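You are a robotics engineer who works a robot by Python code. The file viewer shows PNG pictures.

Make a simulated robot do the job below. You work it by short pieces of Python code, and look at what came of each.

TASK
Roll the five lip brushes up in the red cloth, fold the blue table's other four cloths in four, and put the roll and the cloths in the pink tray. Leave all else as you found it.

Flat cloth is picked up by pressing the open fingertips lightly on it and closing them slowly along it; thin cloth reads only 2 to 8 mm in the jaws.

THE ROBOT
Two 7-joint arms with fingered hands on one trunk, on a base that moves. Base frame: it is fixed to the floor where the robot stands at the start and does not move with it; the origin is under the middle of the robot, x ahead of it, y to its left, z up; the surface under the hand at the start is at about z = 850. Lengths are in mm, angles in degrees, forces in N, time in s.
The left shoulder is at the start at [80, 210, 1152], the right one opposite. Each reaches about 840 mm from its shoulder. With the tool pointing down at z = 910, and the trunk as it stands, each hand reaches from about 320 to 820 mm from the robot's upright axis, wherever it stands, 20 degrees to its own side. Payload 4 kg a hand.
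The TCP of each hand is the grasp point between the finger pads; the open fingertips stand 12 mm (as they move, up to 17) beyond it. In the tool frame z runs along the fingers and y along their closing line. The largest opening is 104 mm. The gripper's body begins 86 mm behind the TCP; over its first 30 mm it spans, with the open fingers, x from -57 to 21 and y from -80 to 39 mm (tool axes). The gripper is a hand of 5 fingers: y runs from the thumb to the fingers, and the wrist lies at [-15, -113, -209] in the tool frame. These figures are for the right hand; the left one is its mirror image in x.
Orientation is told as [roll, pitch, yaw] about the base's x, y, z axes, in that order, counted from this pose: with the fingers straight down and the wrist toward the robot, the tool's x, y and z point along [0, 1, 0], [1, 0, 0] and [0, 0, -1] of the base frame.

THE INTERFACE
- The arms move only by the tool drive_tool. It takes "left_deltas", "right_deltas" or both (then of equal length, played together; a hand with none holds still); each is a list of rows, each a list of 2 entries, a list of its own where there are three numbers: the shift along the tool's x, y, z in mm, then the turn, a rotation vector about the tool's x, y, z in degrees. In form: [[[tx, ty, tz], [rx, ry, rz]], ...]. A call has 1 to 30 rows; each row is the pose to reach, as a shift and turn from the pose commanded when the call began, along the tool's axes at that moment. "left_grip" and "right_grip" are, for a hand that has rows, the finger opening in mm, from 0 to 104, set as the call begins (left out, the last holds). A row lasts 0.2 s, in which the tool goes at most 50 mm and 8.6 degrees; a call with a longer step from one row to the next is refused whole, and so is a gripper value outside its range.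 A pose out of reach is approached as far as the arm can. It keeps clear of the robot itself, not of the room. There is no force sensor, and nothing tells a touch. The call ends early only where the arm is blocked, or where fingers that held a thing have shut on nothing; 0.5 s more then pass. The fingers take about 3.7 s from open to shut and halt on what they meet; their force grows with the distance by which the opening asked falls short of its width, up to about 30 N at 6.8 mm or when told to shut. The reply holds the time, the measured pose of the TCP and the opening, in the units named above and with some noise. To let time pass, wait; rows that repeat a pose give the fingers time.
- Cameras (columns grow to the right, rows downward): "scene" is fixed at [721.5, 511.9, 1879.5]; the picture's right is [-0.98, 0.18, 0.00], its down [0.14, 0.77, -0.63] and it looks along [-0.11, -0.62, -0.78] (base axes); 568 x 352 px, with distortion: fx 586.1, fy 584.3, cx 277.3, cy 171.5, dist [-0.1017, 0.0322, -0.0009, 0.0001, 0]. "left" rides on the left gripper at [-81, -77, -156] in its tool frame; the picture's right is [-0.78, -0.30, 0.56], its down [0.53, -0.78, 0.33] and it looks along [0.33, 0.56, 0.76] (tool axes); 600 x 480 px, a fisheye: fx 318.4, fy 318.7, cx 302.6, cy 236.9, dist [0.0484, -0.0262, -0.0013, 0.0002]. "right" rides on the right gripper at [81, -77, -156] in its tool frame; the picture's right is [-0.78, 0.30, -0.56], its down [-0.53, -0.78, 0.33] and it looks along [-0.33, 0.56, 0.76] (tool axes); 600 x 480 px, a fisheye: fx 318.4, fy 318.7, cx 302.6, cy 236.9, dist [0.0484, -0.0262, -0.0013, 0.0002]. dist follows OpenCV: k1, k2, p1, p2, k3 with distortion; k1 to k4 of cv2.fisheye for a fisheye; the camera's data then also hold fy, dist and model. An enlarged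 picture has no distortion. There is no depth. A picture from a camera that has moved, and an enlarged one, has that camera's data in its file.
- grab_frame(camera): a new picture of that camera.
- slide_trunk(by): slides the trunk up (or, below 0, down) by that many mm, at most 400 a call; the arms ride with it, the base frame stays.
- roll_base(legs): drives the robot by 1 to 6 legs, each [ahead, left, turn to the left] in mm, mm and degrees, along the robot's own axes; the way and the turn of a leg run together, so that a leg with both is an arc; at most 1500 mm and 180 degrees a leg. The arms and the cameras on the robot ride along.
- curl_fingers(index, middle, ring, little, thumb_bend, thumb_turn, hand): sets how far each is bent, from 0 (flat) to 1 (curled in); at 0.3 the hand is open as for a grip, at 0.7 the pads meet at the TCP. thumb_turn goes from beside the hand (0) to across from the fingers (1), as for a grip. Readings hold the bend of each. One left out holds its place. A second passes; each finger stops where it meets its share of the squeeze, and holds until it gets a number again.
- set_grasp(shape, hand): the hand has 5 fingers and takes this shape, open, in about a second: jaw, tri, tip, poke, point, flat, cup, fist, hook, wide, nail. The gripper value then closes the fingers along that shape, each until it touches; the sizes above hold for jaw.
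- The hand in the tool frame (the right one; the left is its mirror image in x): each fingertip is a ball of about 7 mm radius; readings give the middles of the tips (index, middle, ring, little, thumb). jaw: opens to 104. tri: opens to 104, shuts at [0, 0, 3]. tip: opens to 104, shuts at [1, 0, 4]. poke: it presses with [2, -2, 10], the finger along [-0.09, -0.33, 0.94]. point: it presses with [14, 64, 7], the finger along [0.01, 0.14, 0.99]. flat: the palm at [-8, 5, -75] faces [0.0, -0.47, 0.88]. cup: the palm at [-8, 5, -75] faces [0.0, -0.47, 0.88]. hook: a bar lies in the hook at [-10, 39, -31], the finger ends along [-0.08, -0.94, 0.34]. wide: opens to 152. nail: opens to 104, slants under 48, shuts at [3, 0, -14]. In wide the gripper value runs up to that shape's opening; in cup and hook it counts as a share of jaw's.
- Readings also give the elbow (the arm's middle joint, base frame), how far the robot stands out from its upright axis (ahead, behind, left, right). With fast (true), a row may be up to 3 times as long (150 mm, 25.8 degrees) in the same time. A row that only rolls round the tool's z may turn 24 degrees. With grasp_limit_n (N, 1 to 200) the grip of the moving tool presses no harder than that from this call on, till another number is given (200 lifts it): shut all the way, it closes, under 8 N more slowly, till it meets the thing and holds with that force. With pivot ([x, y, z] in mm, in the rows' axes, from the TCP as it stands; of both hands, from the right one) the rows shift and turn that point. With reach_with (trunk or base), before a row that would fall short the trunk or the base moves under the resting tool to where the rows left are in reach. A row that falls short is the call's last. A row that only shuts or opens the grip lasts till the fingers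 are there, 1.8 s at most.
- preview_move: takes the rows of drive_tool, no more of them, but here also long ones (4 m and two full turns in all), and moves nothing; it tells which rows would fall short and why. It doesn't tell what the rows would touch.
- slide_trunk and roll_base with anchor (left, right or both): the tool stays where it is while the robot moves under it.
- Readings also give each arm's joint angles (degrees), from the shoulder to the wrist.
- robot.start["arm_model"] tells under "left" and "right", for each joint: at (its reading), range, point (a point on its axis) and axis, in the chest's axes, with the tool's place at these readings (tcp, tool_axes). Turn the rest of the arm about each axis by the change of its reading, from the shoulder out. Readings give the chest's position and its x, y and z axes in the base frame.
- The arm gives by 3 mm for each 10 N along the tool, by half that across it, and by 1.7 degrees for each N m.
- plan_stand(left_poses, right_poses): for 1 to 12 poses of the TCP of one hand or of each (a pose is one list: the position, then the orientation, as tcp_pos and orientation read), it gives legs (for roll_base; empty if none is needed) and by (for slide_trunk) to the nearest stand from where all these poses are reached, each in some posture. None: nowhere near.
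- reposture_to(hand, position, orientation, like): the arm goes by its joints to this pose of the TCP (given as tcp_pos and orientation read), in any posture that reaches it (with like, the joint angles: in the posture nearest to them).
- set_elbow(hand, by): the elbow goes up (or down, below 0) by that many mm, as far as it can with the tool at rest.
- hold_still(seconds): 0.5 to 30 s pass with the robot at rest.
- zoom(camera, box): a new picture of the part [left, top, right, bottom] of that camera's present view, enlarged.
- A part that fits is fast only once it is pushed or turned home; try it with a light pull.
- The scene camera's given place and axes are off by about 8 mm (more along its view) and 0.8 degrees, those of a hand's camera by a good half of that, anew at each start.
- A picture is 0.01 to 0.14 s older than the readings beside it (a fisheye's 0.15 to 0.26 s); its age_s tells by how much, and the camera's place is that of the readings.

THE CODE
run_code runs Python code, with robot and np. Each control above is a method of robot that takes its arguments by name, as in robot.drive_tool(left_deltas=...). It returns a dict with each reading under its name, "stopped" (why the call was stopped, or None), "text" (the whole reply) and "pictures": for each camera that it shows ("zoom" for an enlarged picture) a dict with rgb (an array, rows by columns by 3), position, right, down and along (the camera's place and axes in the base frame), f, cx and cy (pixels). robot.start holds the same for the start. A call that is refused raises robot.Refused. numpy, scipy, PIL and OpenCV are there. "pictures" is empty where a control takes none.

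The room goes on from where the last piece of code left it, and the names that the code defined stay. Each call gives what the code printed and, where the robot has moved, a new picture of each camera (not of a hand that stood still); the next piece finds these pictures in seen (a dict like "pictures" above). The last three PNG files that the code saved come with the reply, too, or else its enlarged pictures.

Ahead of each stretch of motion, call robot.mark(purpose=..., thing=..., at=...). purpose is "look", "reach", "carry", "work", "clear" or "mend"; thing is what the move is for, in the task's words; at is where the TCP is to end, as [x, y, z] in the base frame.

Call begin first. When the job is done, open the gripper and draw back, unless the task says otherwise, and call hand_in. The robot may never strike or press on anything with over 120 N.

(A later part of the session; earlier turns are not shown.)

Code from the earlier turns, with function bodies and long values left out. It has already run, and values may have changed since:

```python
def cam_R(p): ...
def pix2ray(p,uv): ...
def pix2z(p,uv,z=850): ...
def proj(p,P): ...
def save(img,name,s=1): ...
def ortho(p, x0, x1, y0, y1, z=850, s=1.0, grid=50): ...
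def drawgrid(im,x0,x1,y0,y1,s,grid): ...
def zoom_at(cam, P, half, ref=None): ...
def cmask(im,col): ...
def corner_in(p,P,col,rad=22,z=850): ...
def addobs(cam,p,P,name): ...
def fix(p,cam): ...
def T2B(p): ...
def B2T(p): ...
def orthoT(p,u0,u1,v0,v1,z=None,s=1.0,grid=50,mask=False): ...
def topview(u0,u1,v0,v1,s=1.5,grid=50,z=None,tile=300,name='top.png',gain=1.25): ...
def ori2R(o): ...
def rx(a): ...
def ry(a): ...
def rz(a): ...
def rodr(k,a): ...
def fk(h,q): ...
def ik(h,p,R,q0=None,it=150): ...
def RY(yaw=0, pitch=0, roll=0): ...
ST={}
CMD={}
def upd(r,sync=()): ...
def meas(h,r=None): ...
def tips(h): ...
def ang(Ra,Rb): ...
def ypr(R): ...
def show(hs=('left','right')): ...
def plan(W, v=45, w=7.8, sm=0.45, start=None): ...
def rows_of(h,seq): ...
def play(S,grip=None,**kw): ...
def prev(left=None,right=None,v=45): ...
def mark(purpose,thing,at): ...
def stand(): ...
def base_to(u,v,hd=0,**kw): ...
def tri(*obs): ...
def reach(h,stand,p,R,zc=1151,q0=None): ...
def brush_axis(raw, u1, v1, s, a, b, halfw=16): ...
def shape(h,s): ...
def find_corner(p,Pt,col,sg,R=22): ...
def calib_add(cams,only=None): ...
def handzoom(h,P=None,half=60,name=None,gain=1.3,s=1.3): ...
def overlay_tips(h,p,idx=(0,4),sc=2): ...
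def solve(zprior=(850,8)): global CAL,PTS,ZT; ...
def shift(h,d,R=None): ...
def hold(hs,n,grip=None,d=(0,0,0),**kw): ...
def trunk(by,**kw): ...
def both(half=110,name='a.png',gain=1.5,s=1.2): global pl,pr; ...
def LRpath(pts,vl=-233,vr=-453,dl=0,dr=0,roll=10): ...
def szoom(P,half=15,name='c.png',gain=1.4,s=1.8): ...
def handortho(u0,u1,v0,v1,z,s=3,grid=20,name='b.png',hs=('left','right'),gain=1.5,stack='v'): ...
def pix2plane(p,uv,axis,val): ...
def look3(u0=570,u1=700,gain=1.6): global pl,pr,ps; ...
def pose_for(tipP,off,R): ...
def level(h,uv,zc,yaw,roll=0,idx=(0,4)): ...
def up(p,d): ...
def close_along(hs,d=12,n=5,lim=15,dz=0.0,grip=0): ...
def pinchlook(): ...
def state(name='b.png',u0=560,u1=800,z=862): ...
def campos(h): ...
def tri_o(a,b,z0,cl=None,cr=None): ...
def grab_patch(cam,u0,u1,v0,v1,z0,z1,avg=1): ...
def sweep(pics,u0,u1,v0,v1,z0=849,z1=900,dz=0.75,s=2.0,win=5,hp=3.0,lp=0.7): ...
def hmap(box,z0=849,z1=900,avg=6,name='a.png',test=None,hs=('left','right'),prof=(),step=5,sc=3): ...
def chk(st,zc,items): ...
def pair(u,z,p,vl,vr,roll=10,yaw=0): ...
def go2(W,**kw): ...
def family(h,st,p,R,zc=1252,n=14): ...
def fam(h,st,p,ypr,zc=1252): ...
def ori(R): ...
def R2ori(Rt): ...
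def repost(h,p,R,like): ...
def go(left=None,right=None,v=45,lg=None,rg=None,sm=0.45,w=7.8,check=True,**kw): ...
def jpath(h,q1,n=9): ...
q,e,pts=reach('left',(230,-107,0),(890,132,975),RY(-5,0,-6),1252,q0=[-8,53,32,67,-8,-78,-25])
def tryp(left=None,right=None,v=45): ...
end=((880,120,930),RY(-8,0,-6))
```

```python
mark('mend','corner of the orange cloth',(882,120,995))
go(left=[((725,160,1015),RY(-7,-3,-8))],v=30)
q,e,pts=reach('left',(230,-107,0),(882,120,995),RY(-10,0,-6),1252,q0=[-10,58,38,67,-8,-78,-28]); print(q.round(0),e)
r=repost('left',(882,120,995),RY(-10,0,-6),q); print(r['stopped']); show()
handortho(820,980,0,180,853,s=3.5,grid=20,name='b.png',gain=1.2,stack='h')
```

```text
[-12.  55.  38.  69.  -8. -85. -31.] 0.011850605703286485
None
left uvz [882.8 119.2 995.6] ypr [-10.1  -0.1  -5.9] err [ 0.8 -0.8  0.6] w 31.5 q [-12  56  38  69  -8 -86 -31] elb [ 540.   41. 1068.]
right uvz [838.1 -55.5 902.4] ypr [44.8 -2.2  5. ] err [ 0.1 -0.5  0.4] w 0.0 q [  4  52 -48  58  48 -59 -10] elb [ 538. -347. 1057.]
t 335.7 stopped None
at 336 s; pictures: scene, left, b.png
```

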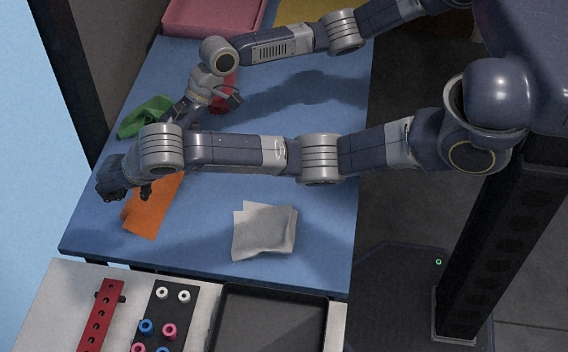

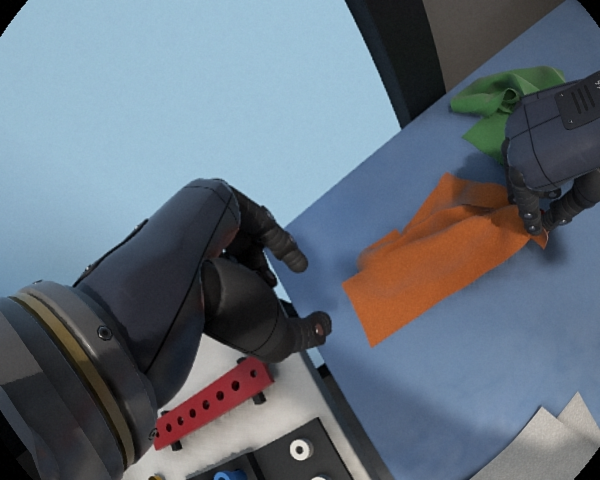

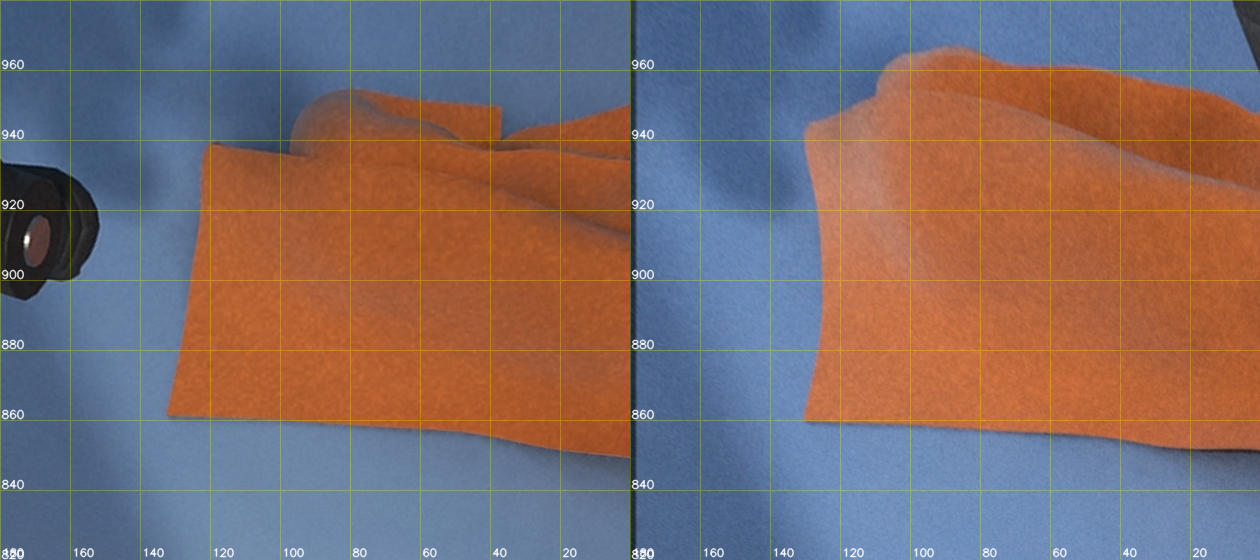

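```python
a=(np.array([890.5,113.5,858.8]),RY(-8,0.7,-6))
mark('reach','corner of the orange cloth',a[0])
go(left=[up(a,35),up(a,8),a],v=[36,14,4],grasp_limit_n=5); show(['left']); print(tips('left')[[0,4]].round(1))
close_along(['left'],d=14,n=5,lim=10,dz=0.3); show(['left']); print(tips('left')[[0,4]].round(1))
handzoom('left',[(870,140,850),(940,140,850),(870,80,850),(940,80,880)],5,'a.png',gain=1.3)
handzoom('right',[(870,140,850),(940,140,850),(870,80,850),(940,80,880)],5,'b.png',gain=1.3)
```

```text
left uvz [891.4 112.2 862.2] ypr [-8.2  0.5 -6.3] err [ 0.9 -1.3  3.4] w 31.7 q [-12  47  42  56  -5 -65 -32] elb [ 510.   46. 1033.]
t 337.5 stopped None
[[912.9 108.8 857.1]
 [868.3 114.9 859.6]]
left uvz [905.2 110.3 862.8] ypr [-8.1  0.5 -6.3] err [ 0.8 -1.2  3.7] w 0.0 q [-11  49  41  52  -6 -63 -32] elb [ 520.   50. 1042.]
t 339.1 stopped None
[[911.3 108.2 859.1]
 [896.7 111.4 859.1]]
at 339 s; pictures: scene, left, a.png, b.png
```

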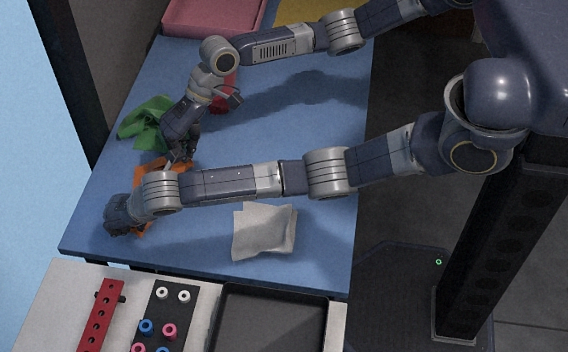

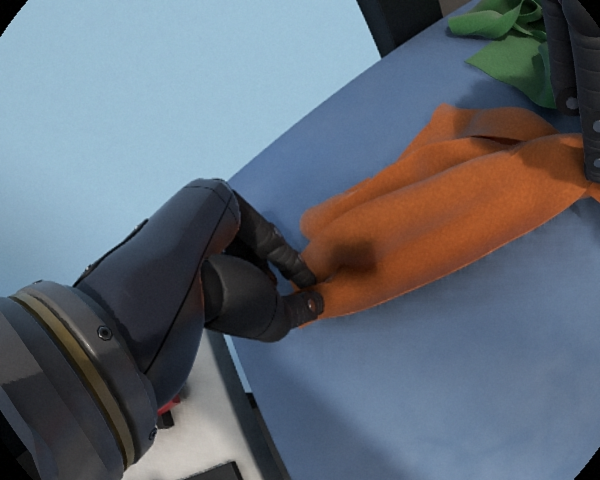

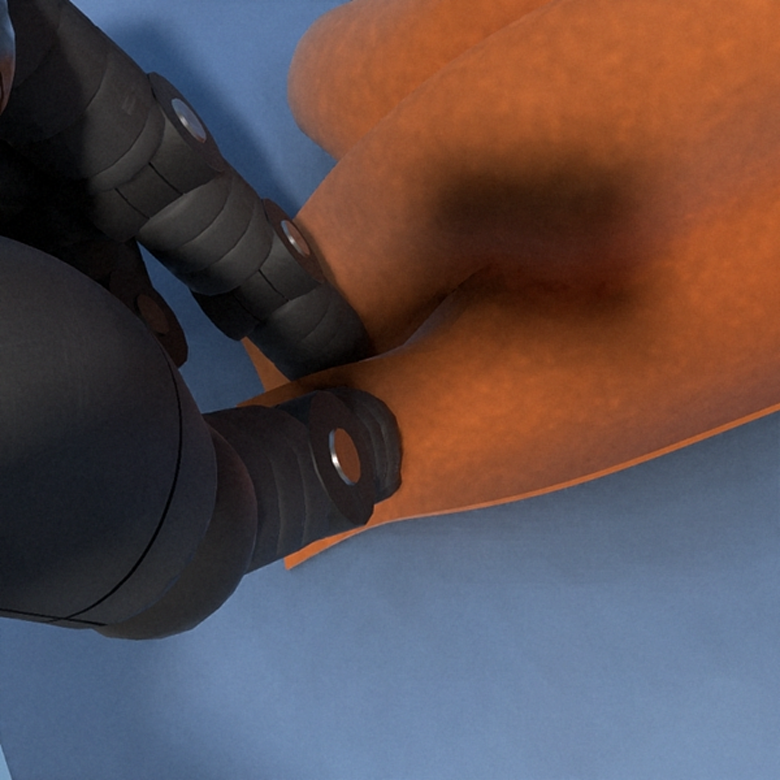

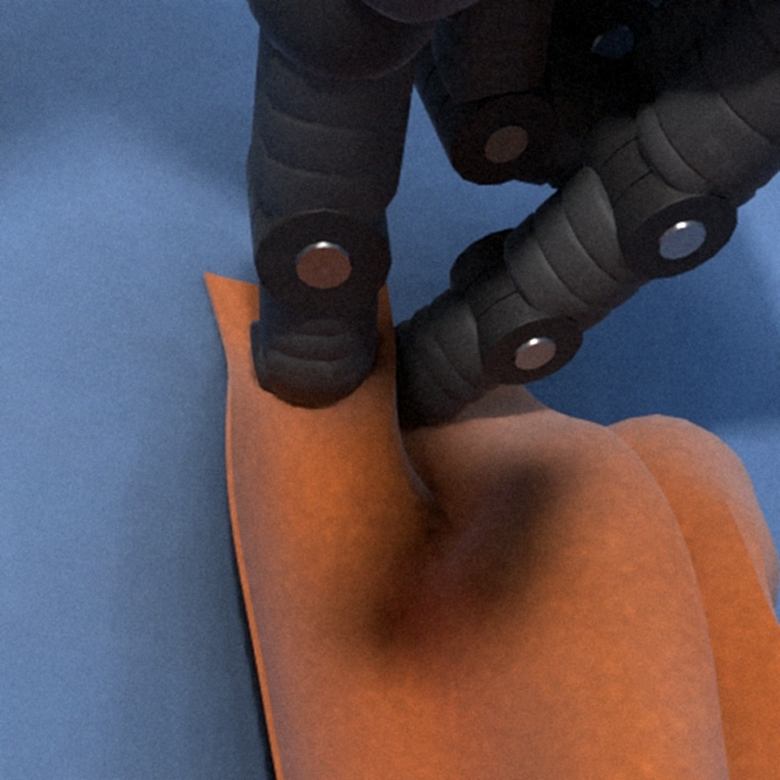

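```python
mark('work','spread the orange cloth',(830,-120,1140))
L=[((900,112,890),RY(-8,0,-6)),((875,108,970),RY(-5,-5,-6)),((845,90,1060),RY(-2,-12,-6)),((830,72,1115),RY(0,-15,-6))]
R=[((842,-62,922),RY(48,-2,5)),((845,-76,995),RY(54,-5,5)),((838,-99,1085),RY(58,-8,5)),((830,-118,1138),RY(60,-10,5))]
for l,r in zip(L,R): print(np.linalg.norm(np.array(l[0])-r[0]).round(0),end=' ')
go(L,R,v=[16,26,30,24]); show()
handzoom('left',[(830,100,860),(830,-160,860),(830,60,1110),(830,-150,1140)],25,'a.png',gain=1.3)
handzoom('right',[(830,100,860),(830,-160,860),(830,80,1110),(830,-110,1140)],25,'b.png',gain=1.3)
szoom([(770,110,850),(900,110,850),(770,-160,1100),(900,-160,1100)],10,'c.png',gain=1.2)
```

```text
186.0 188.0 191.0 191.0 left uvz [ 830.6   72.1 1115.1] ypr [ -0.2 -15.   -5.9] err [0.6 0.1 0.1] w 0.0 q [-26  53  36 100 -14 -92 -18] elb [ 511.   -9. 1056.]
right uvz [ 829.9 -116.8 1138.8] ypr [60.1 -9.8  4.8] err [-0.1  1.2  0.8] w 0.0 q [ 12  72 -36  67  69 -85 -22] elb [ 581. -388. 1140.]
t 343.0 stopped None
at 344 s; pictures: scene, right, left, a.png, b.png, c.png
```

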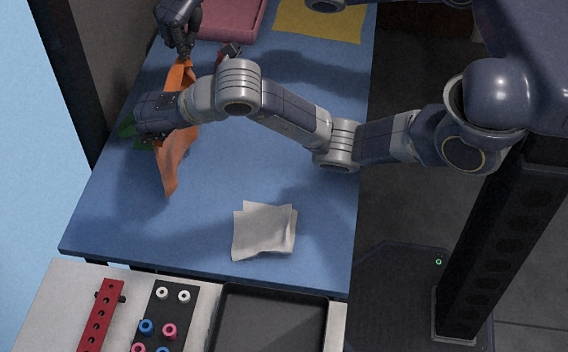

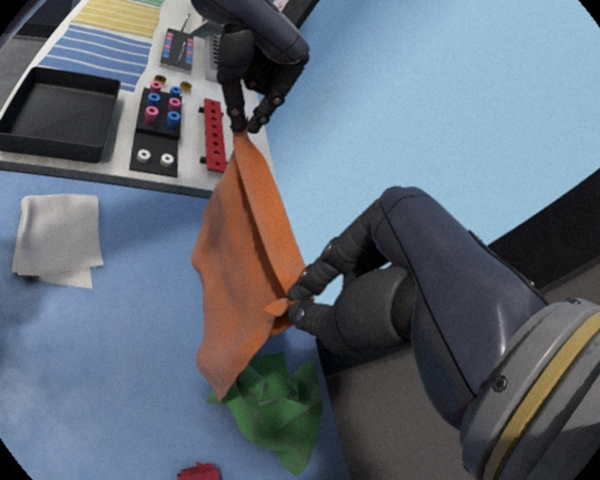

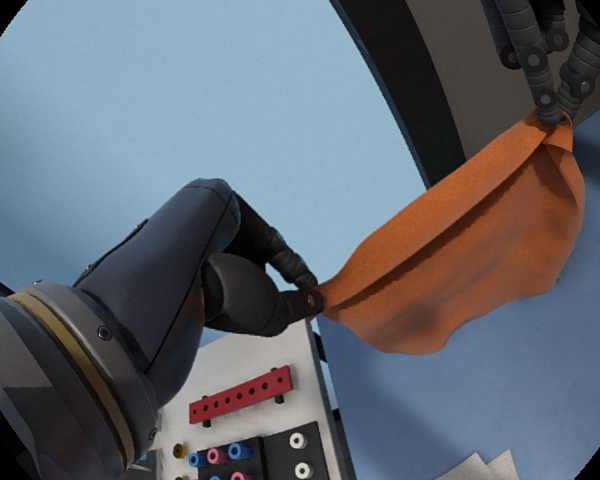

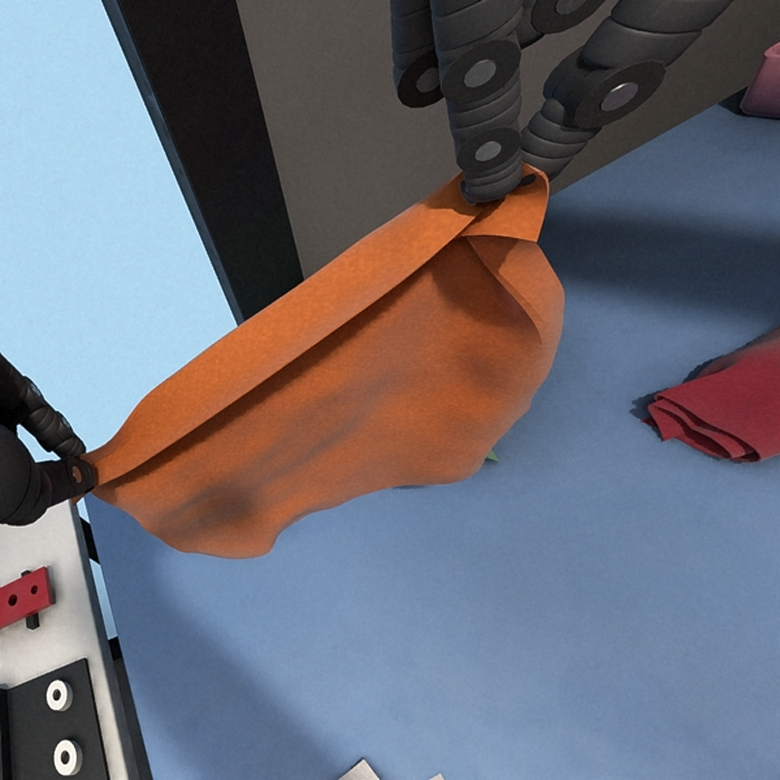

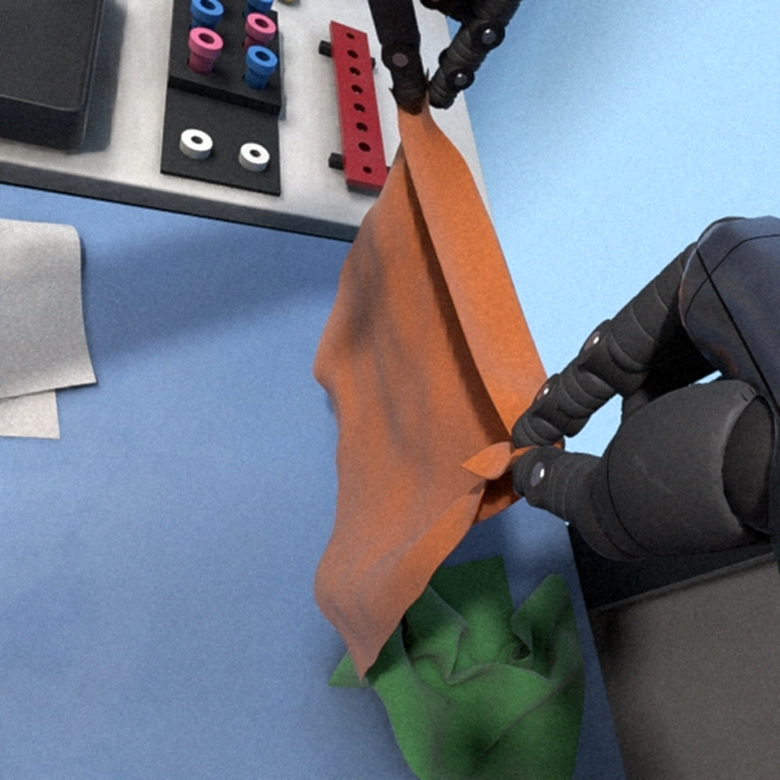

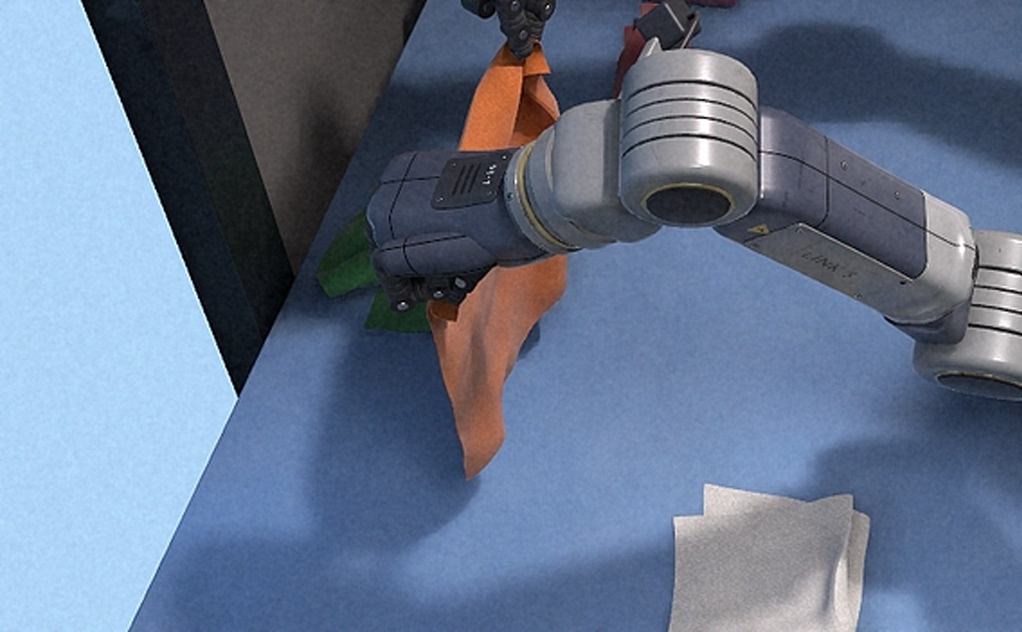

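```python
mark('work','spread the orange cloth',(545,-352,885))
base_to(140,-270,0); show()
L=[((772,-140,1108),RY(0,-15,-6)),((768,-160,1088),RY(0,-15,-6)),((730,-160,1052),RY(0,-18,-6)),((675,-160,1000),RY(0,-20,-6))]
R=[((772,-330,1133),RY(76,-8,-5)),((768,-351,1113),RY(88,-5,-12)),((725,-351,1076),RY(90,-3,-15)),((665,-351,1022),RY(90,-2,-15))]
print(tryp(L,R))
L2=[((610,-160,935),RY(0,-20,-6)),((560,-160,890),RY(0,-15,-6))]
R2=[((595,-351,952),RY(90,-2,-15)),((535,-351,893),RY(90,-2,-12))]
print(tryp(L+L2,R+R2))
for p,R_ in (R[1],R2[1]): fam('right',stand(),p,(90,-2,-12))
```

```text
stand (np.float64(140.2), np.float64(-271.1), 0.1) None
left uvz [ 741.   -90.2 1115.6] ypr [ -0.1 -15.1  -5.8] err [0. 0. 0.] w 0.0 q [-26  53  36 100 -14 -92 -18] elb [ 422. -171. 1056.]
right uvz [ 740.7 -279.4 1138.9] ypr [60.1 -9.9  4.8] err [0. 0. 0.] w 0.0 q [ 12  72 -36  67  69 -85 -22] elb [ 493. -550. 1140.]
t 345.7 stopped None
(8, 'every row is in reach')
(12, 'every row is in reach')
right (768, -351, 1113) (90, -2, -12) 14
     (15, [7, 72, -17, 53, 57, -100, -70], [499, -519, 1142])
     (34, [22, 84, -61, 53, 97, -81, -66], [492, -608, 1214])
     (8, [18, 116, -133, 53, -2, 59, 89], [468, -574, 1398])
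right (535, -351, 893) (90, -2, -12) 14
     (19, [26, 8, -30, 107, 42, -96, -78], [243, -500, 953])
     (40, [65, 37, -91, 107, 64, -71, -59], [281, -654, 1015])
     (4, [32, 104, -143, 107, 49, 7, 18], [460, -640, 1342])
at 347 s; pictures: scene, right, left
```

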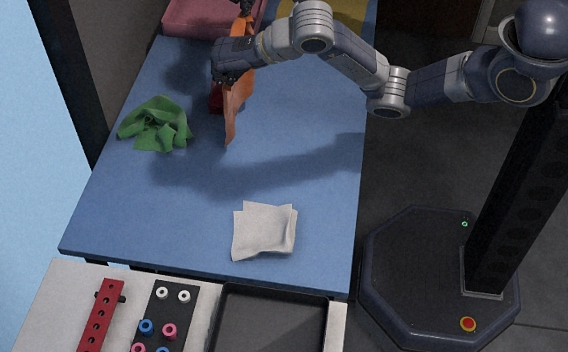

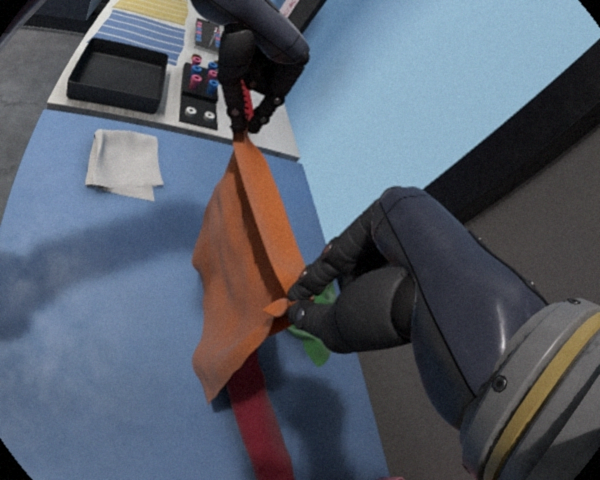

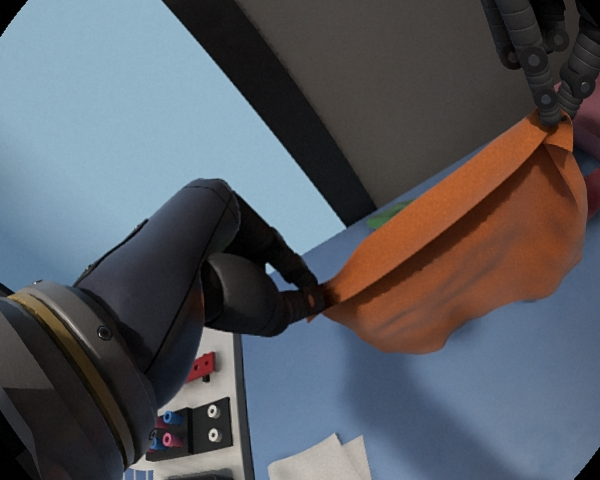

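```python
go(L+L2[:1],R+R2[:1],v=[22,14,22,26,24]); show()
handortho(560,800,-430,-100,853,s=2,grid=20,name='b.png',gain=1.2,stack='h')
szoom([(560,-120,850),(790,-120,850),(560,-420,850),(790,-420,900)],10,'c.png',gain=1.2)
```

```text
left uvz [ 610.2 -158.8  935.2] ypr [ -0.  -19.6  -5.9] err [0.2 1.2 0.2] w 0.0 q [-54  -6  34 119 -11 -59  23] elb [184. -27. 953.]
right uvz [ 595.2 -349.7  951.8] ypr [ 90.1  -2.  -15.1] err [ 0.2  1.3 -0.2] w 0.0 q [ 39  32 -52 102  58 -89 -62] elb [ 330. -584.  989.]
t 351.9 stopped None
at 352 s; pictures: scene, right, left, b.png, c.png
```

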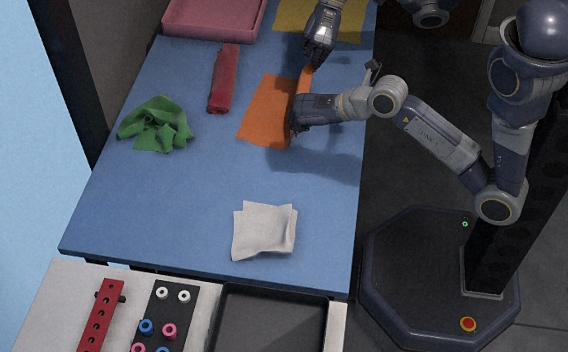

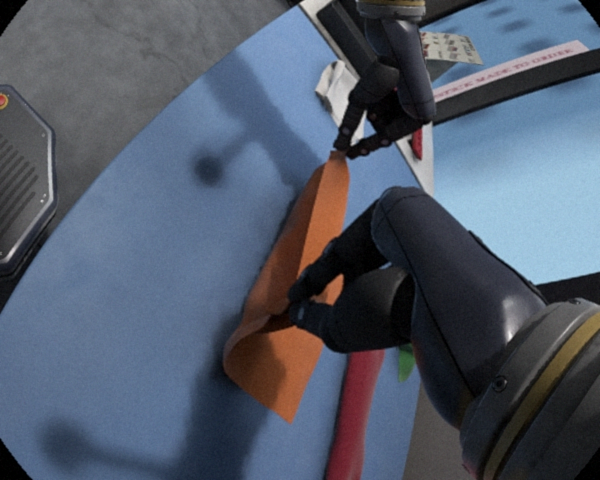

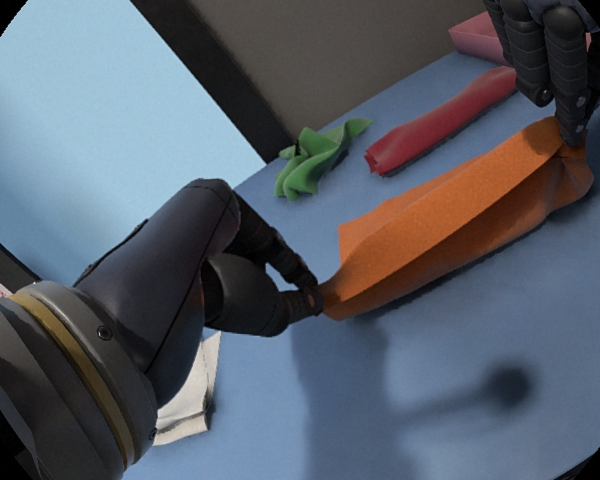

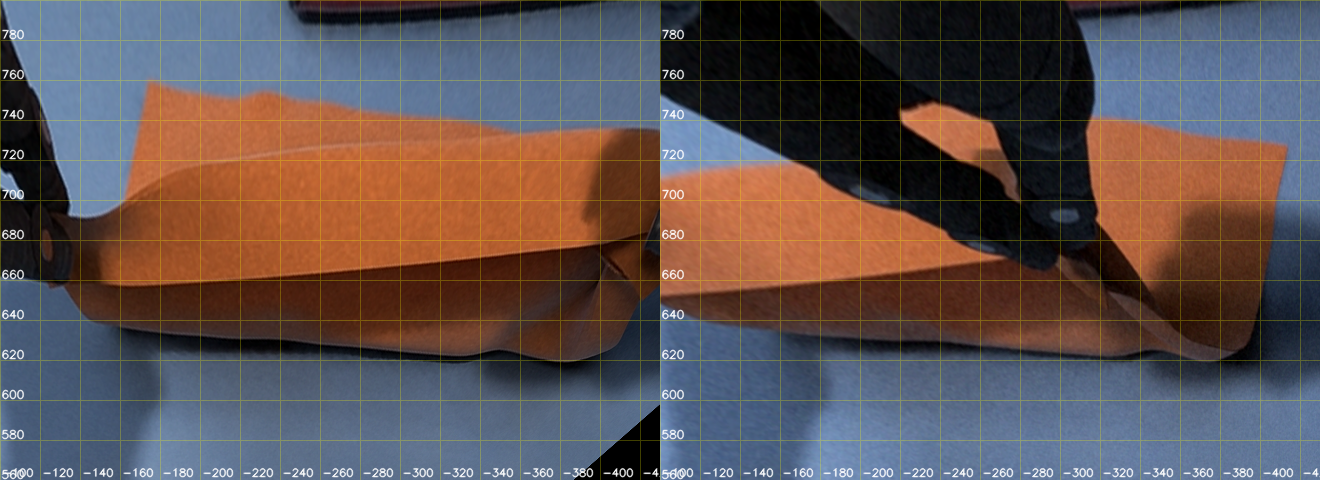

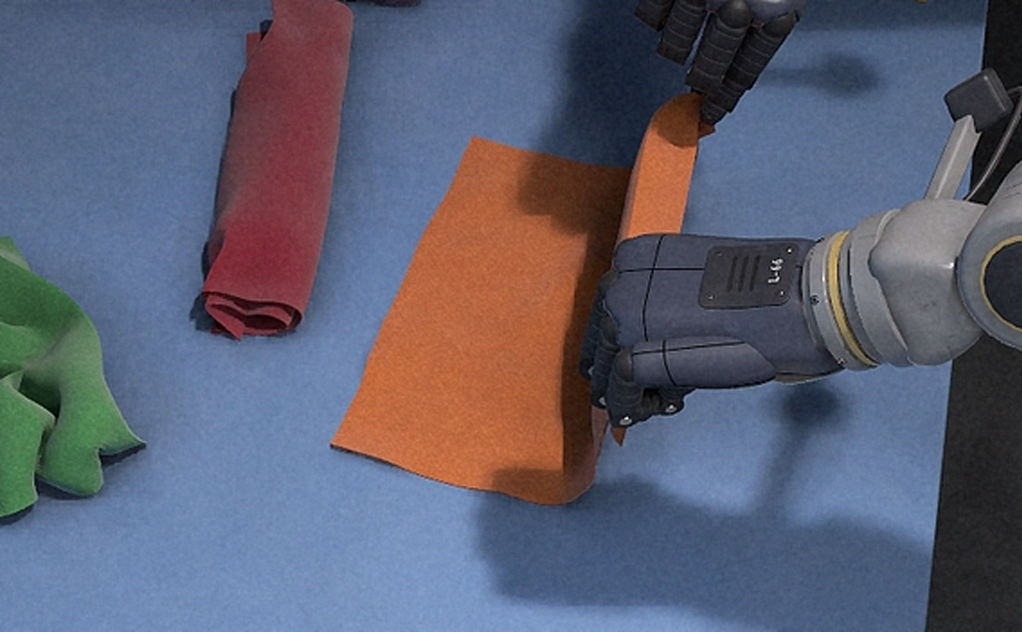

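```python
L2=[((585,-158,908),RY(-3,-20,-6)),((560,-157,884),RY(-6,-18,-6))]
R2=[((552,-347,920),RY(90,-2,-15)),((512,-343,888),RY(90,-4,-12))]
go(L2,R2,v=[18,12]); show()
both(90)
handortho(460,780,-430,-100,853,s=2,grid=20,name='b.png',gain=1.2,stack='h')
```

```text
left uvz [ 560.3 -155.8  883.7] ypr [ -5.8 -18.   -6.3] err [ 0.3  1.2 -0.3] w 0.0 q [-56 -23  30 119  -8 -46  32] elb [138.  47. 981.]
right uvz [ 512.5 -342.   887.8] ypr [ 89.9  -3.8 -12.2] err [ 0.5  1.  -0.2] w 0.0 q [ 54   4 -59 111  43 -94 -78] elb [ 215. -498.  950.]
t 354.9 stopped None
at 355 s; pictures: scene, right, left, a.png, b.png
```

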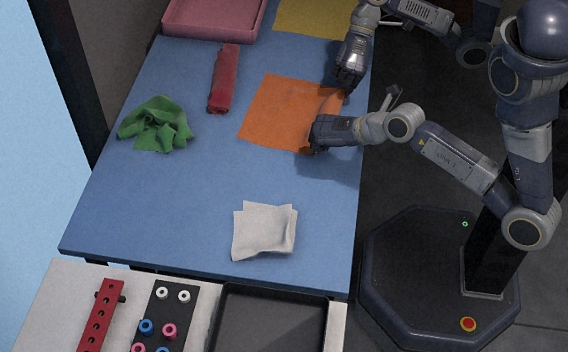

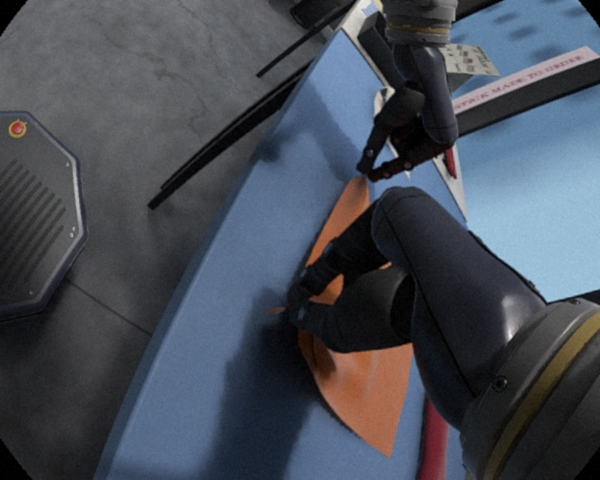

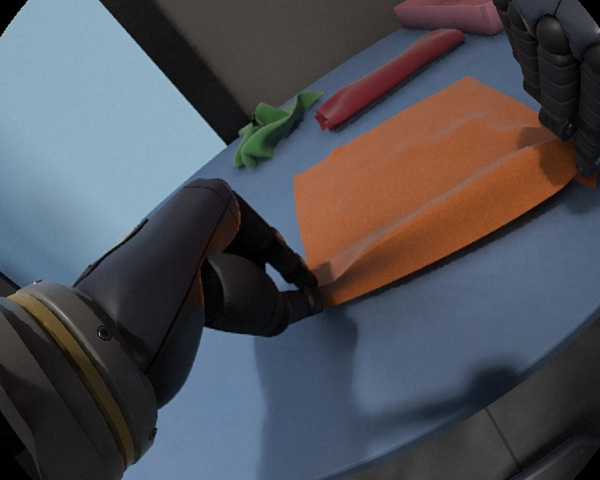

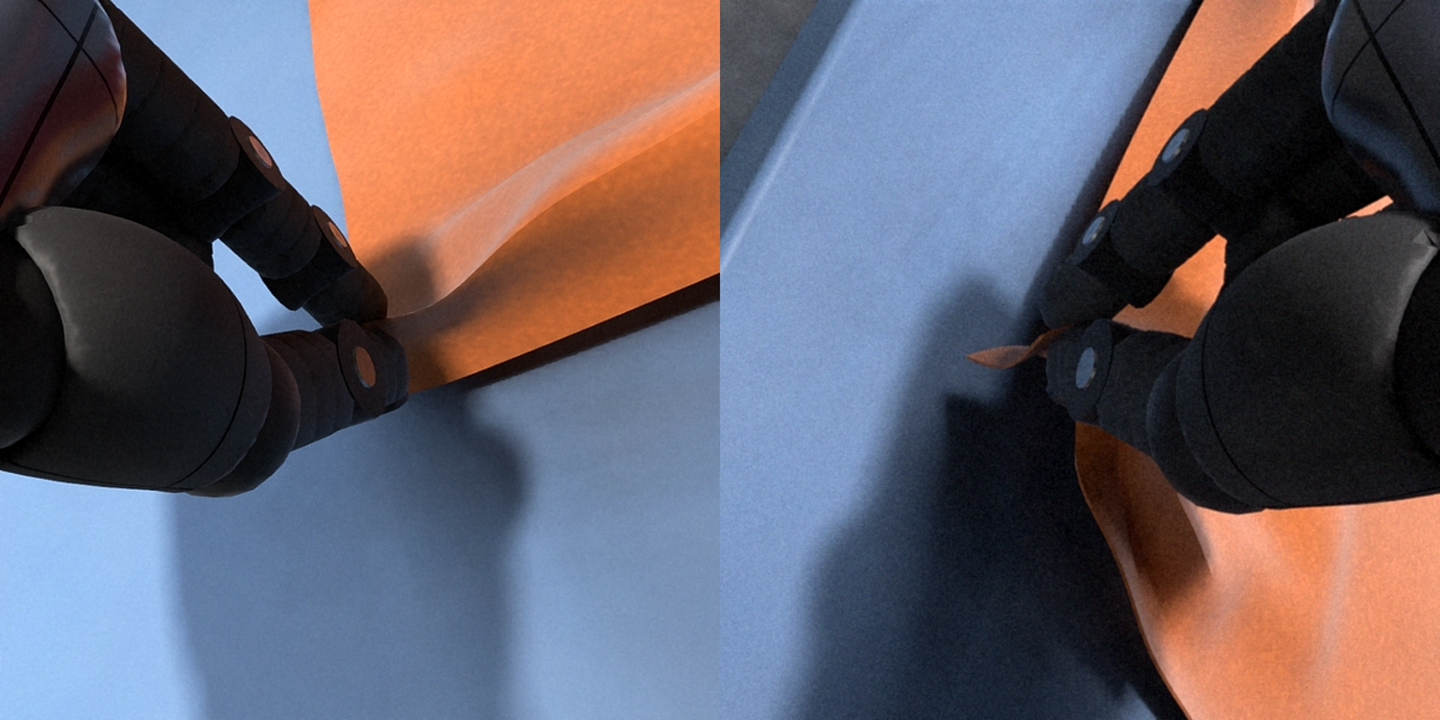

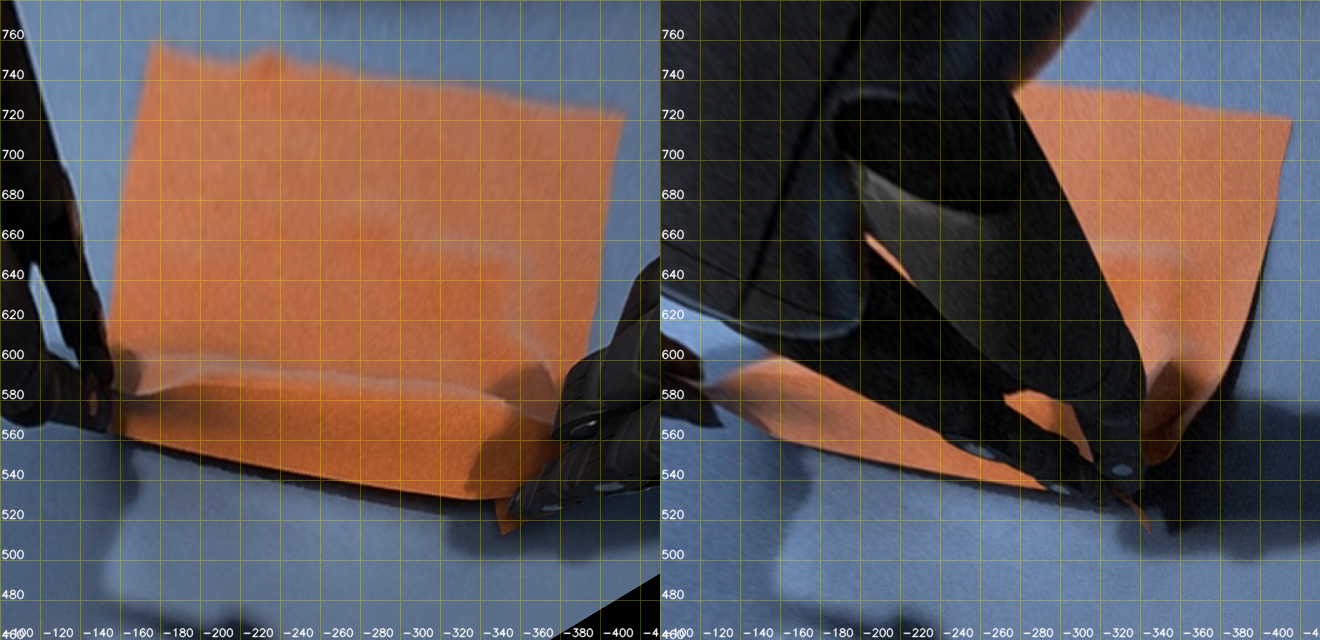

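```python
mark('clear','orange cloth',(600,-385,950))
hold(['left','right'],4,30,d=(-6,0,3),grasp_limit_n=200)
L=[shift('left',(-2,2,22)),((590,-158,945),RY(-7,-8,-8)),((630,-165,950),RY(-8,0.5,-10))]
R=[shift('right',(-2,-2,22)),((550,-365,945),RY(45,-2,0)),((598,-385,950),RY(-8,-0.5,10))]
go(L,R,v=[14,30,30]); show()
handortho(460,780,-430,-100,853,s=2,grid=20,name='b.png',gain=1.2,stack='h')
szoom([(470,-120,850),(780,-120,850),(470,-420,850),(780,-420,900)],10,'c.png',gain=1.2)
```

```text
left uvz [ 630.5 -164.5  950.2] ypr [ -7.9   0.4 -10.2] err [0.5 0.5 0.2] w 31.5 q [-47  26  48 108  -3 -90 -10] elb [ 291. -154.  973.]
right uvz [ 598.9 -384.9  950. ] ypr [-7.9 -0.6 10. ] err [ 0.9  0.1 -0. ] w 31.4 q [ 33  16 -52 118   2 -90  34] elb [ 275. -530.  958.]
t 360.5 stopped None
at 360 s; pictures: scene, right, left, b.png, c.png
```

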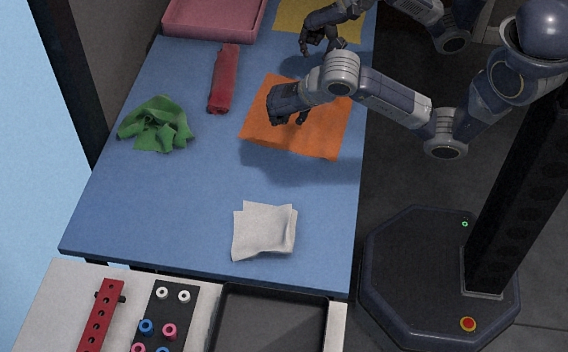

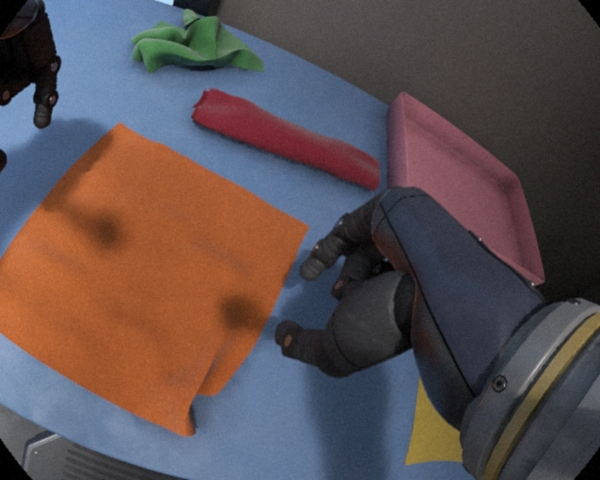

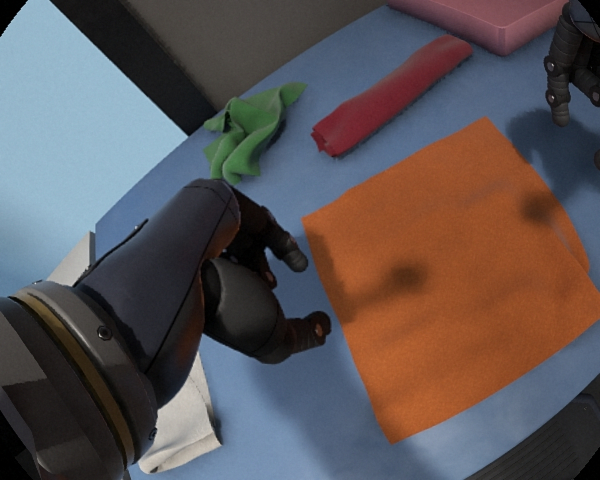

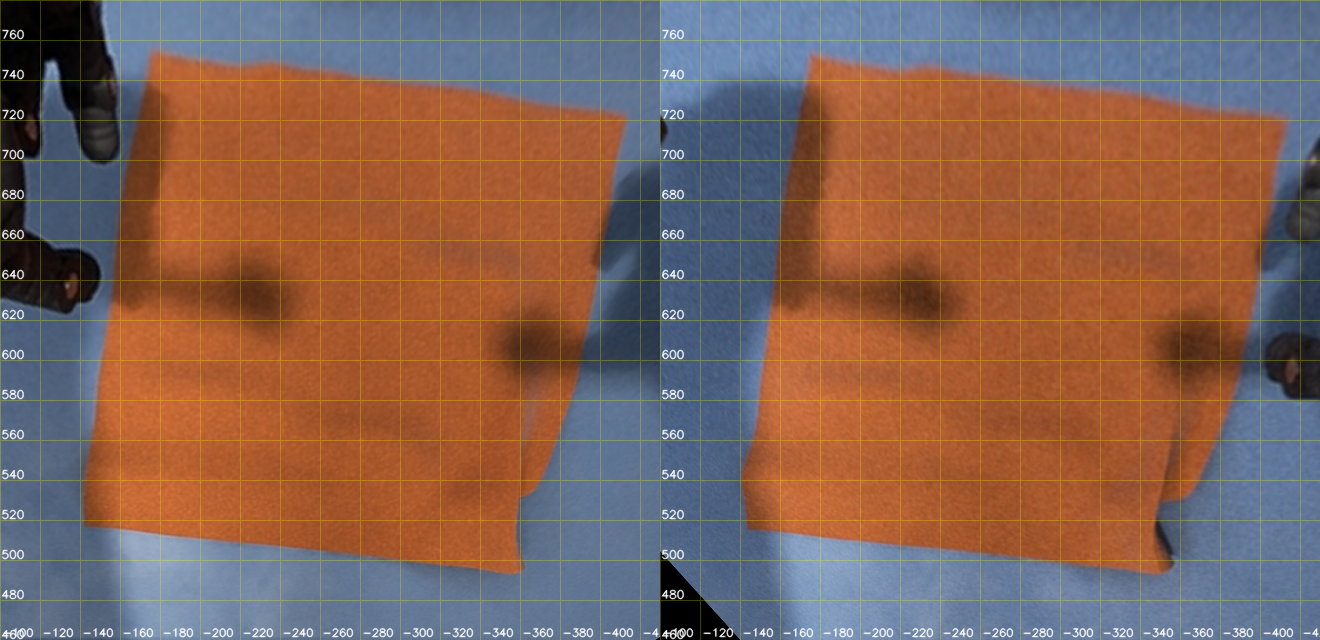

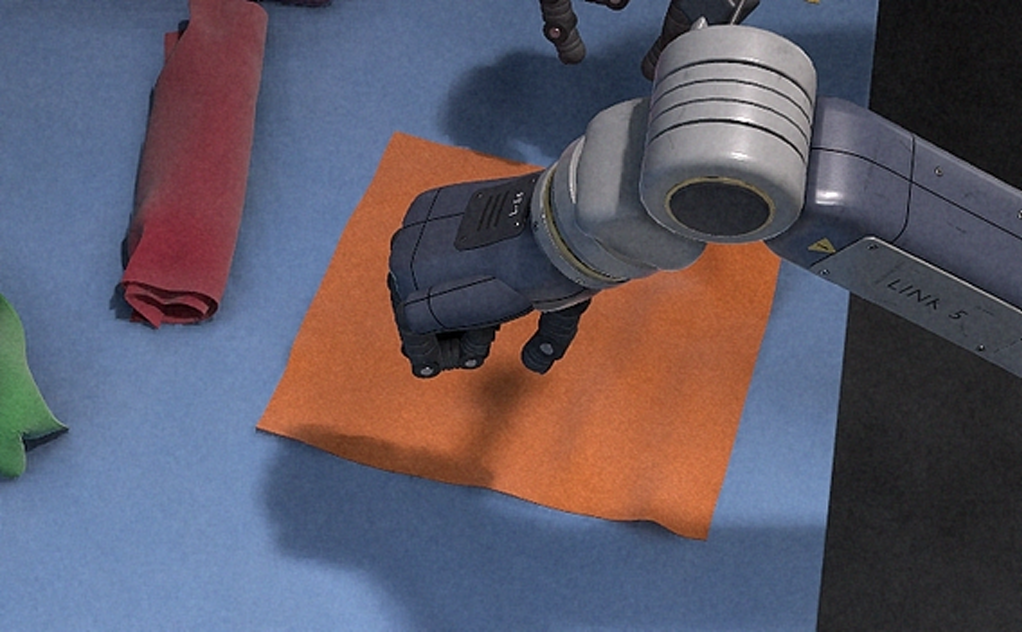

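```python
a=(np.array([634,-171,858.7]),RY(-8,0.6,-10)); b=(np.array([606,-378,858.7]),RY(-10,-0.6,10))
mark('reach','orange cloth',b[0])
go([up(a,22),up(a,7),a],[up(b,22),up(b,7),b],v=[30,12,4],grasp_limit_n=5); show(); print(tips('left')[[0,4]].round(1),tips('right')[[0,4]].round(1))
close_along(['left','right'],d=14,n=5,lim=10,dz=0.3); show(); print(tips('left')[[0,4]].round(1),tips('right')[[0,4]].round(1))
both(70)
handortho(460,780,-430,-100,853,s=2,grid=20,name='b.png',gain=1.2,stack='h')
```

```text
left uvz [ 634.7 -170.9  862.3] ypr [ -8.    0.  -10.3] err [0.7 0.1 3.6] w 31.7 q [-50  14  49  98   3 -72  -6] elb [ 250. -116.  956.]
right uvz [ 606.6 -377.5  862.2] ypr [-9.8 -0.9  9.8] err [0.6 0.5 3.5] w 31.7 q [ 35   4 -52 106  -7 -71  31] elb [ 219. -495.  950.]
t 362.4 stopped None
[[ 655.9 -174.2  859.2]
 [ 611.5 -168.1  859.1]] [[ 627.6 -381.1  859.3]
 [ 584.2 -372.1  859.7]]
left uvz [ 647.7 -173.   863.1] ypr [ -8.    0.3 -10.3] err [-0.1 -0.   4.1] w 0.0 q [-50  19  51  96   1 -72  -9] elb [ 263. -133.  962.]
right uvz [ 620.4 -379.8  863.3] ypr [-9.8 -1.   9.9] err [0.6 0.6 4.3] w 0.0 q [ 34   7 -52 104  -5 -71  33] elb [ 235. -506.  951.]
t 364.1 stopped None
[[ 654.4 -175.3  859.4]
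 [ 639.3 -173.5  860. ]] [[ 623.8 -377.6  859.6]
 [ 608.9 -376.2  860.1]]
at 364 s; pictures: scene, right, left, a.png, b.png
```

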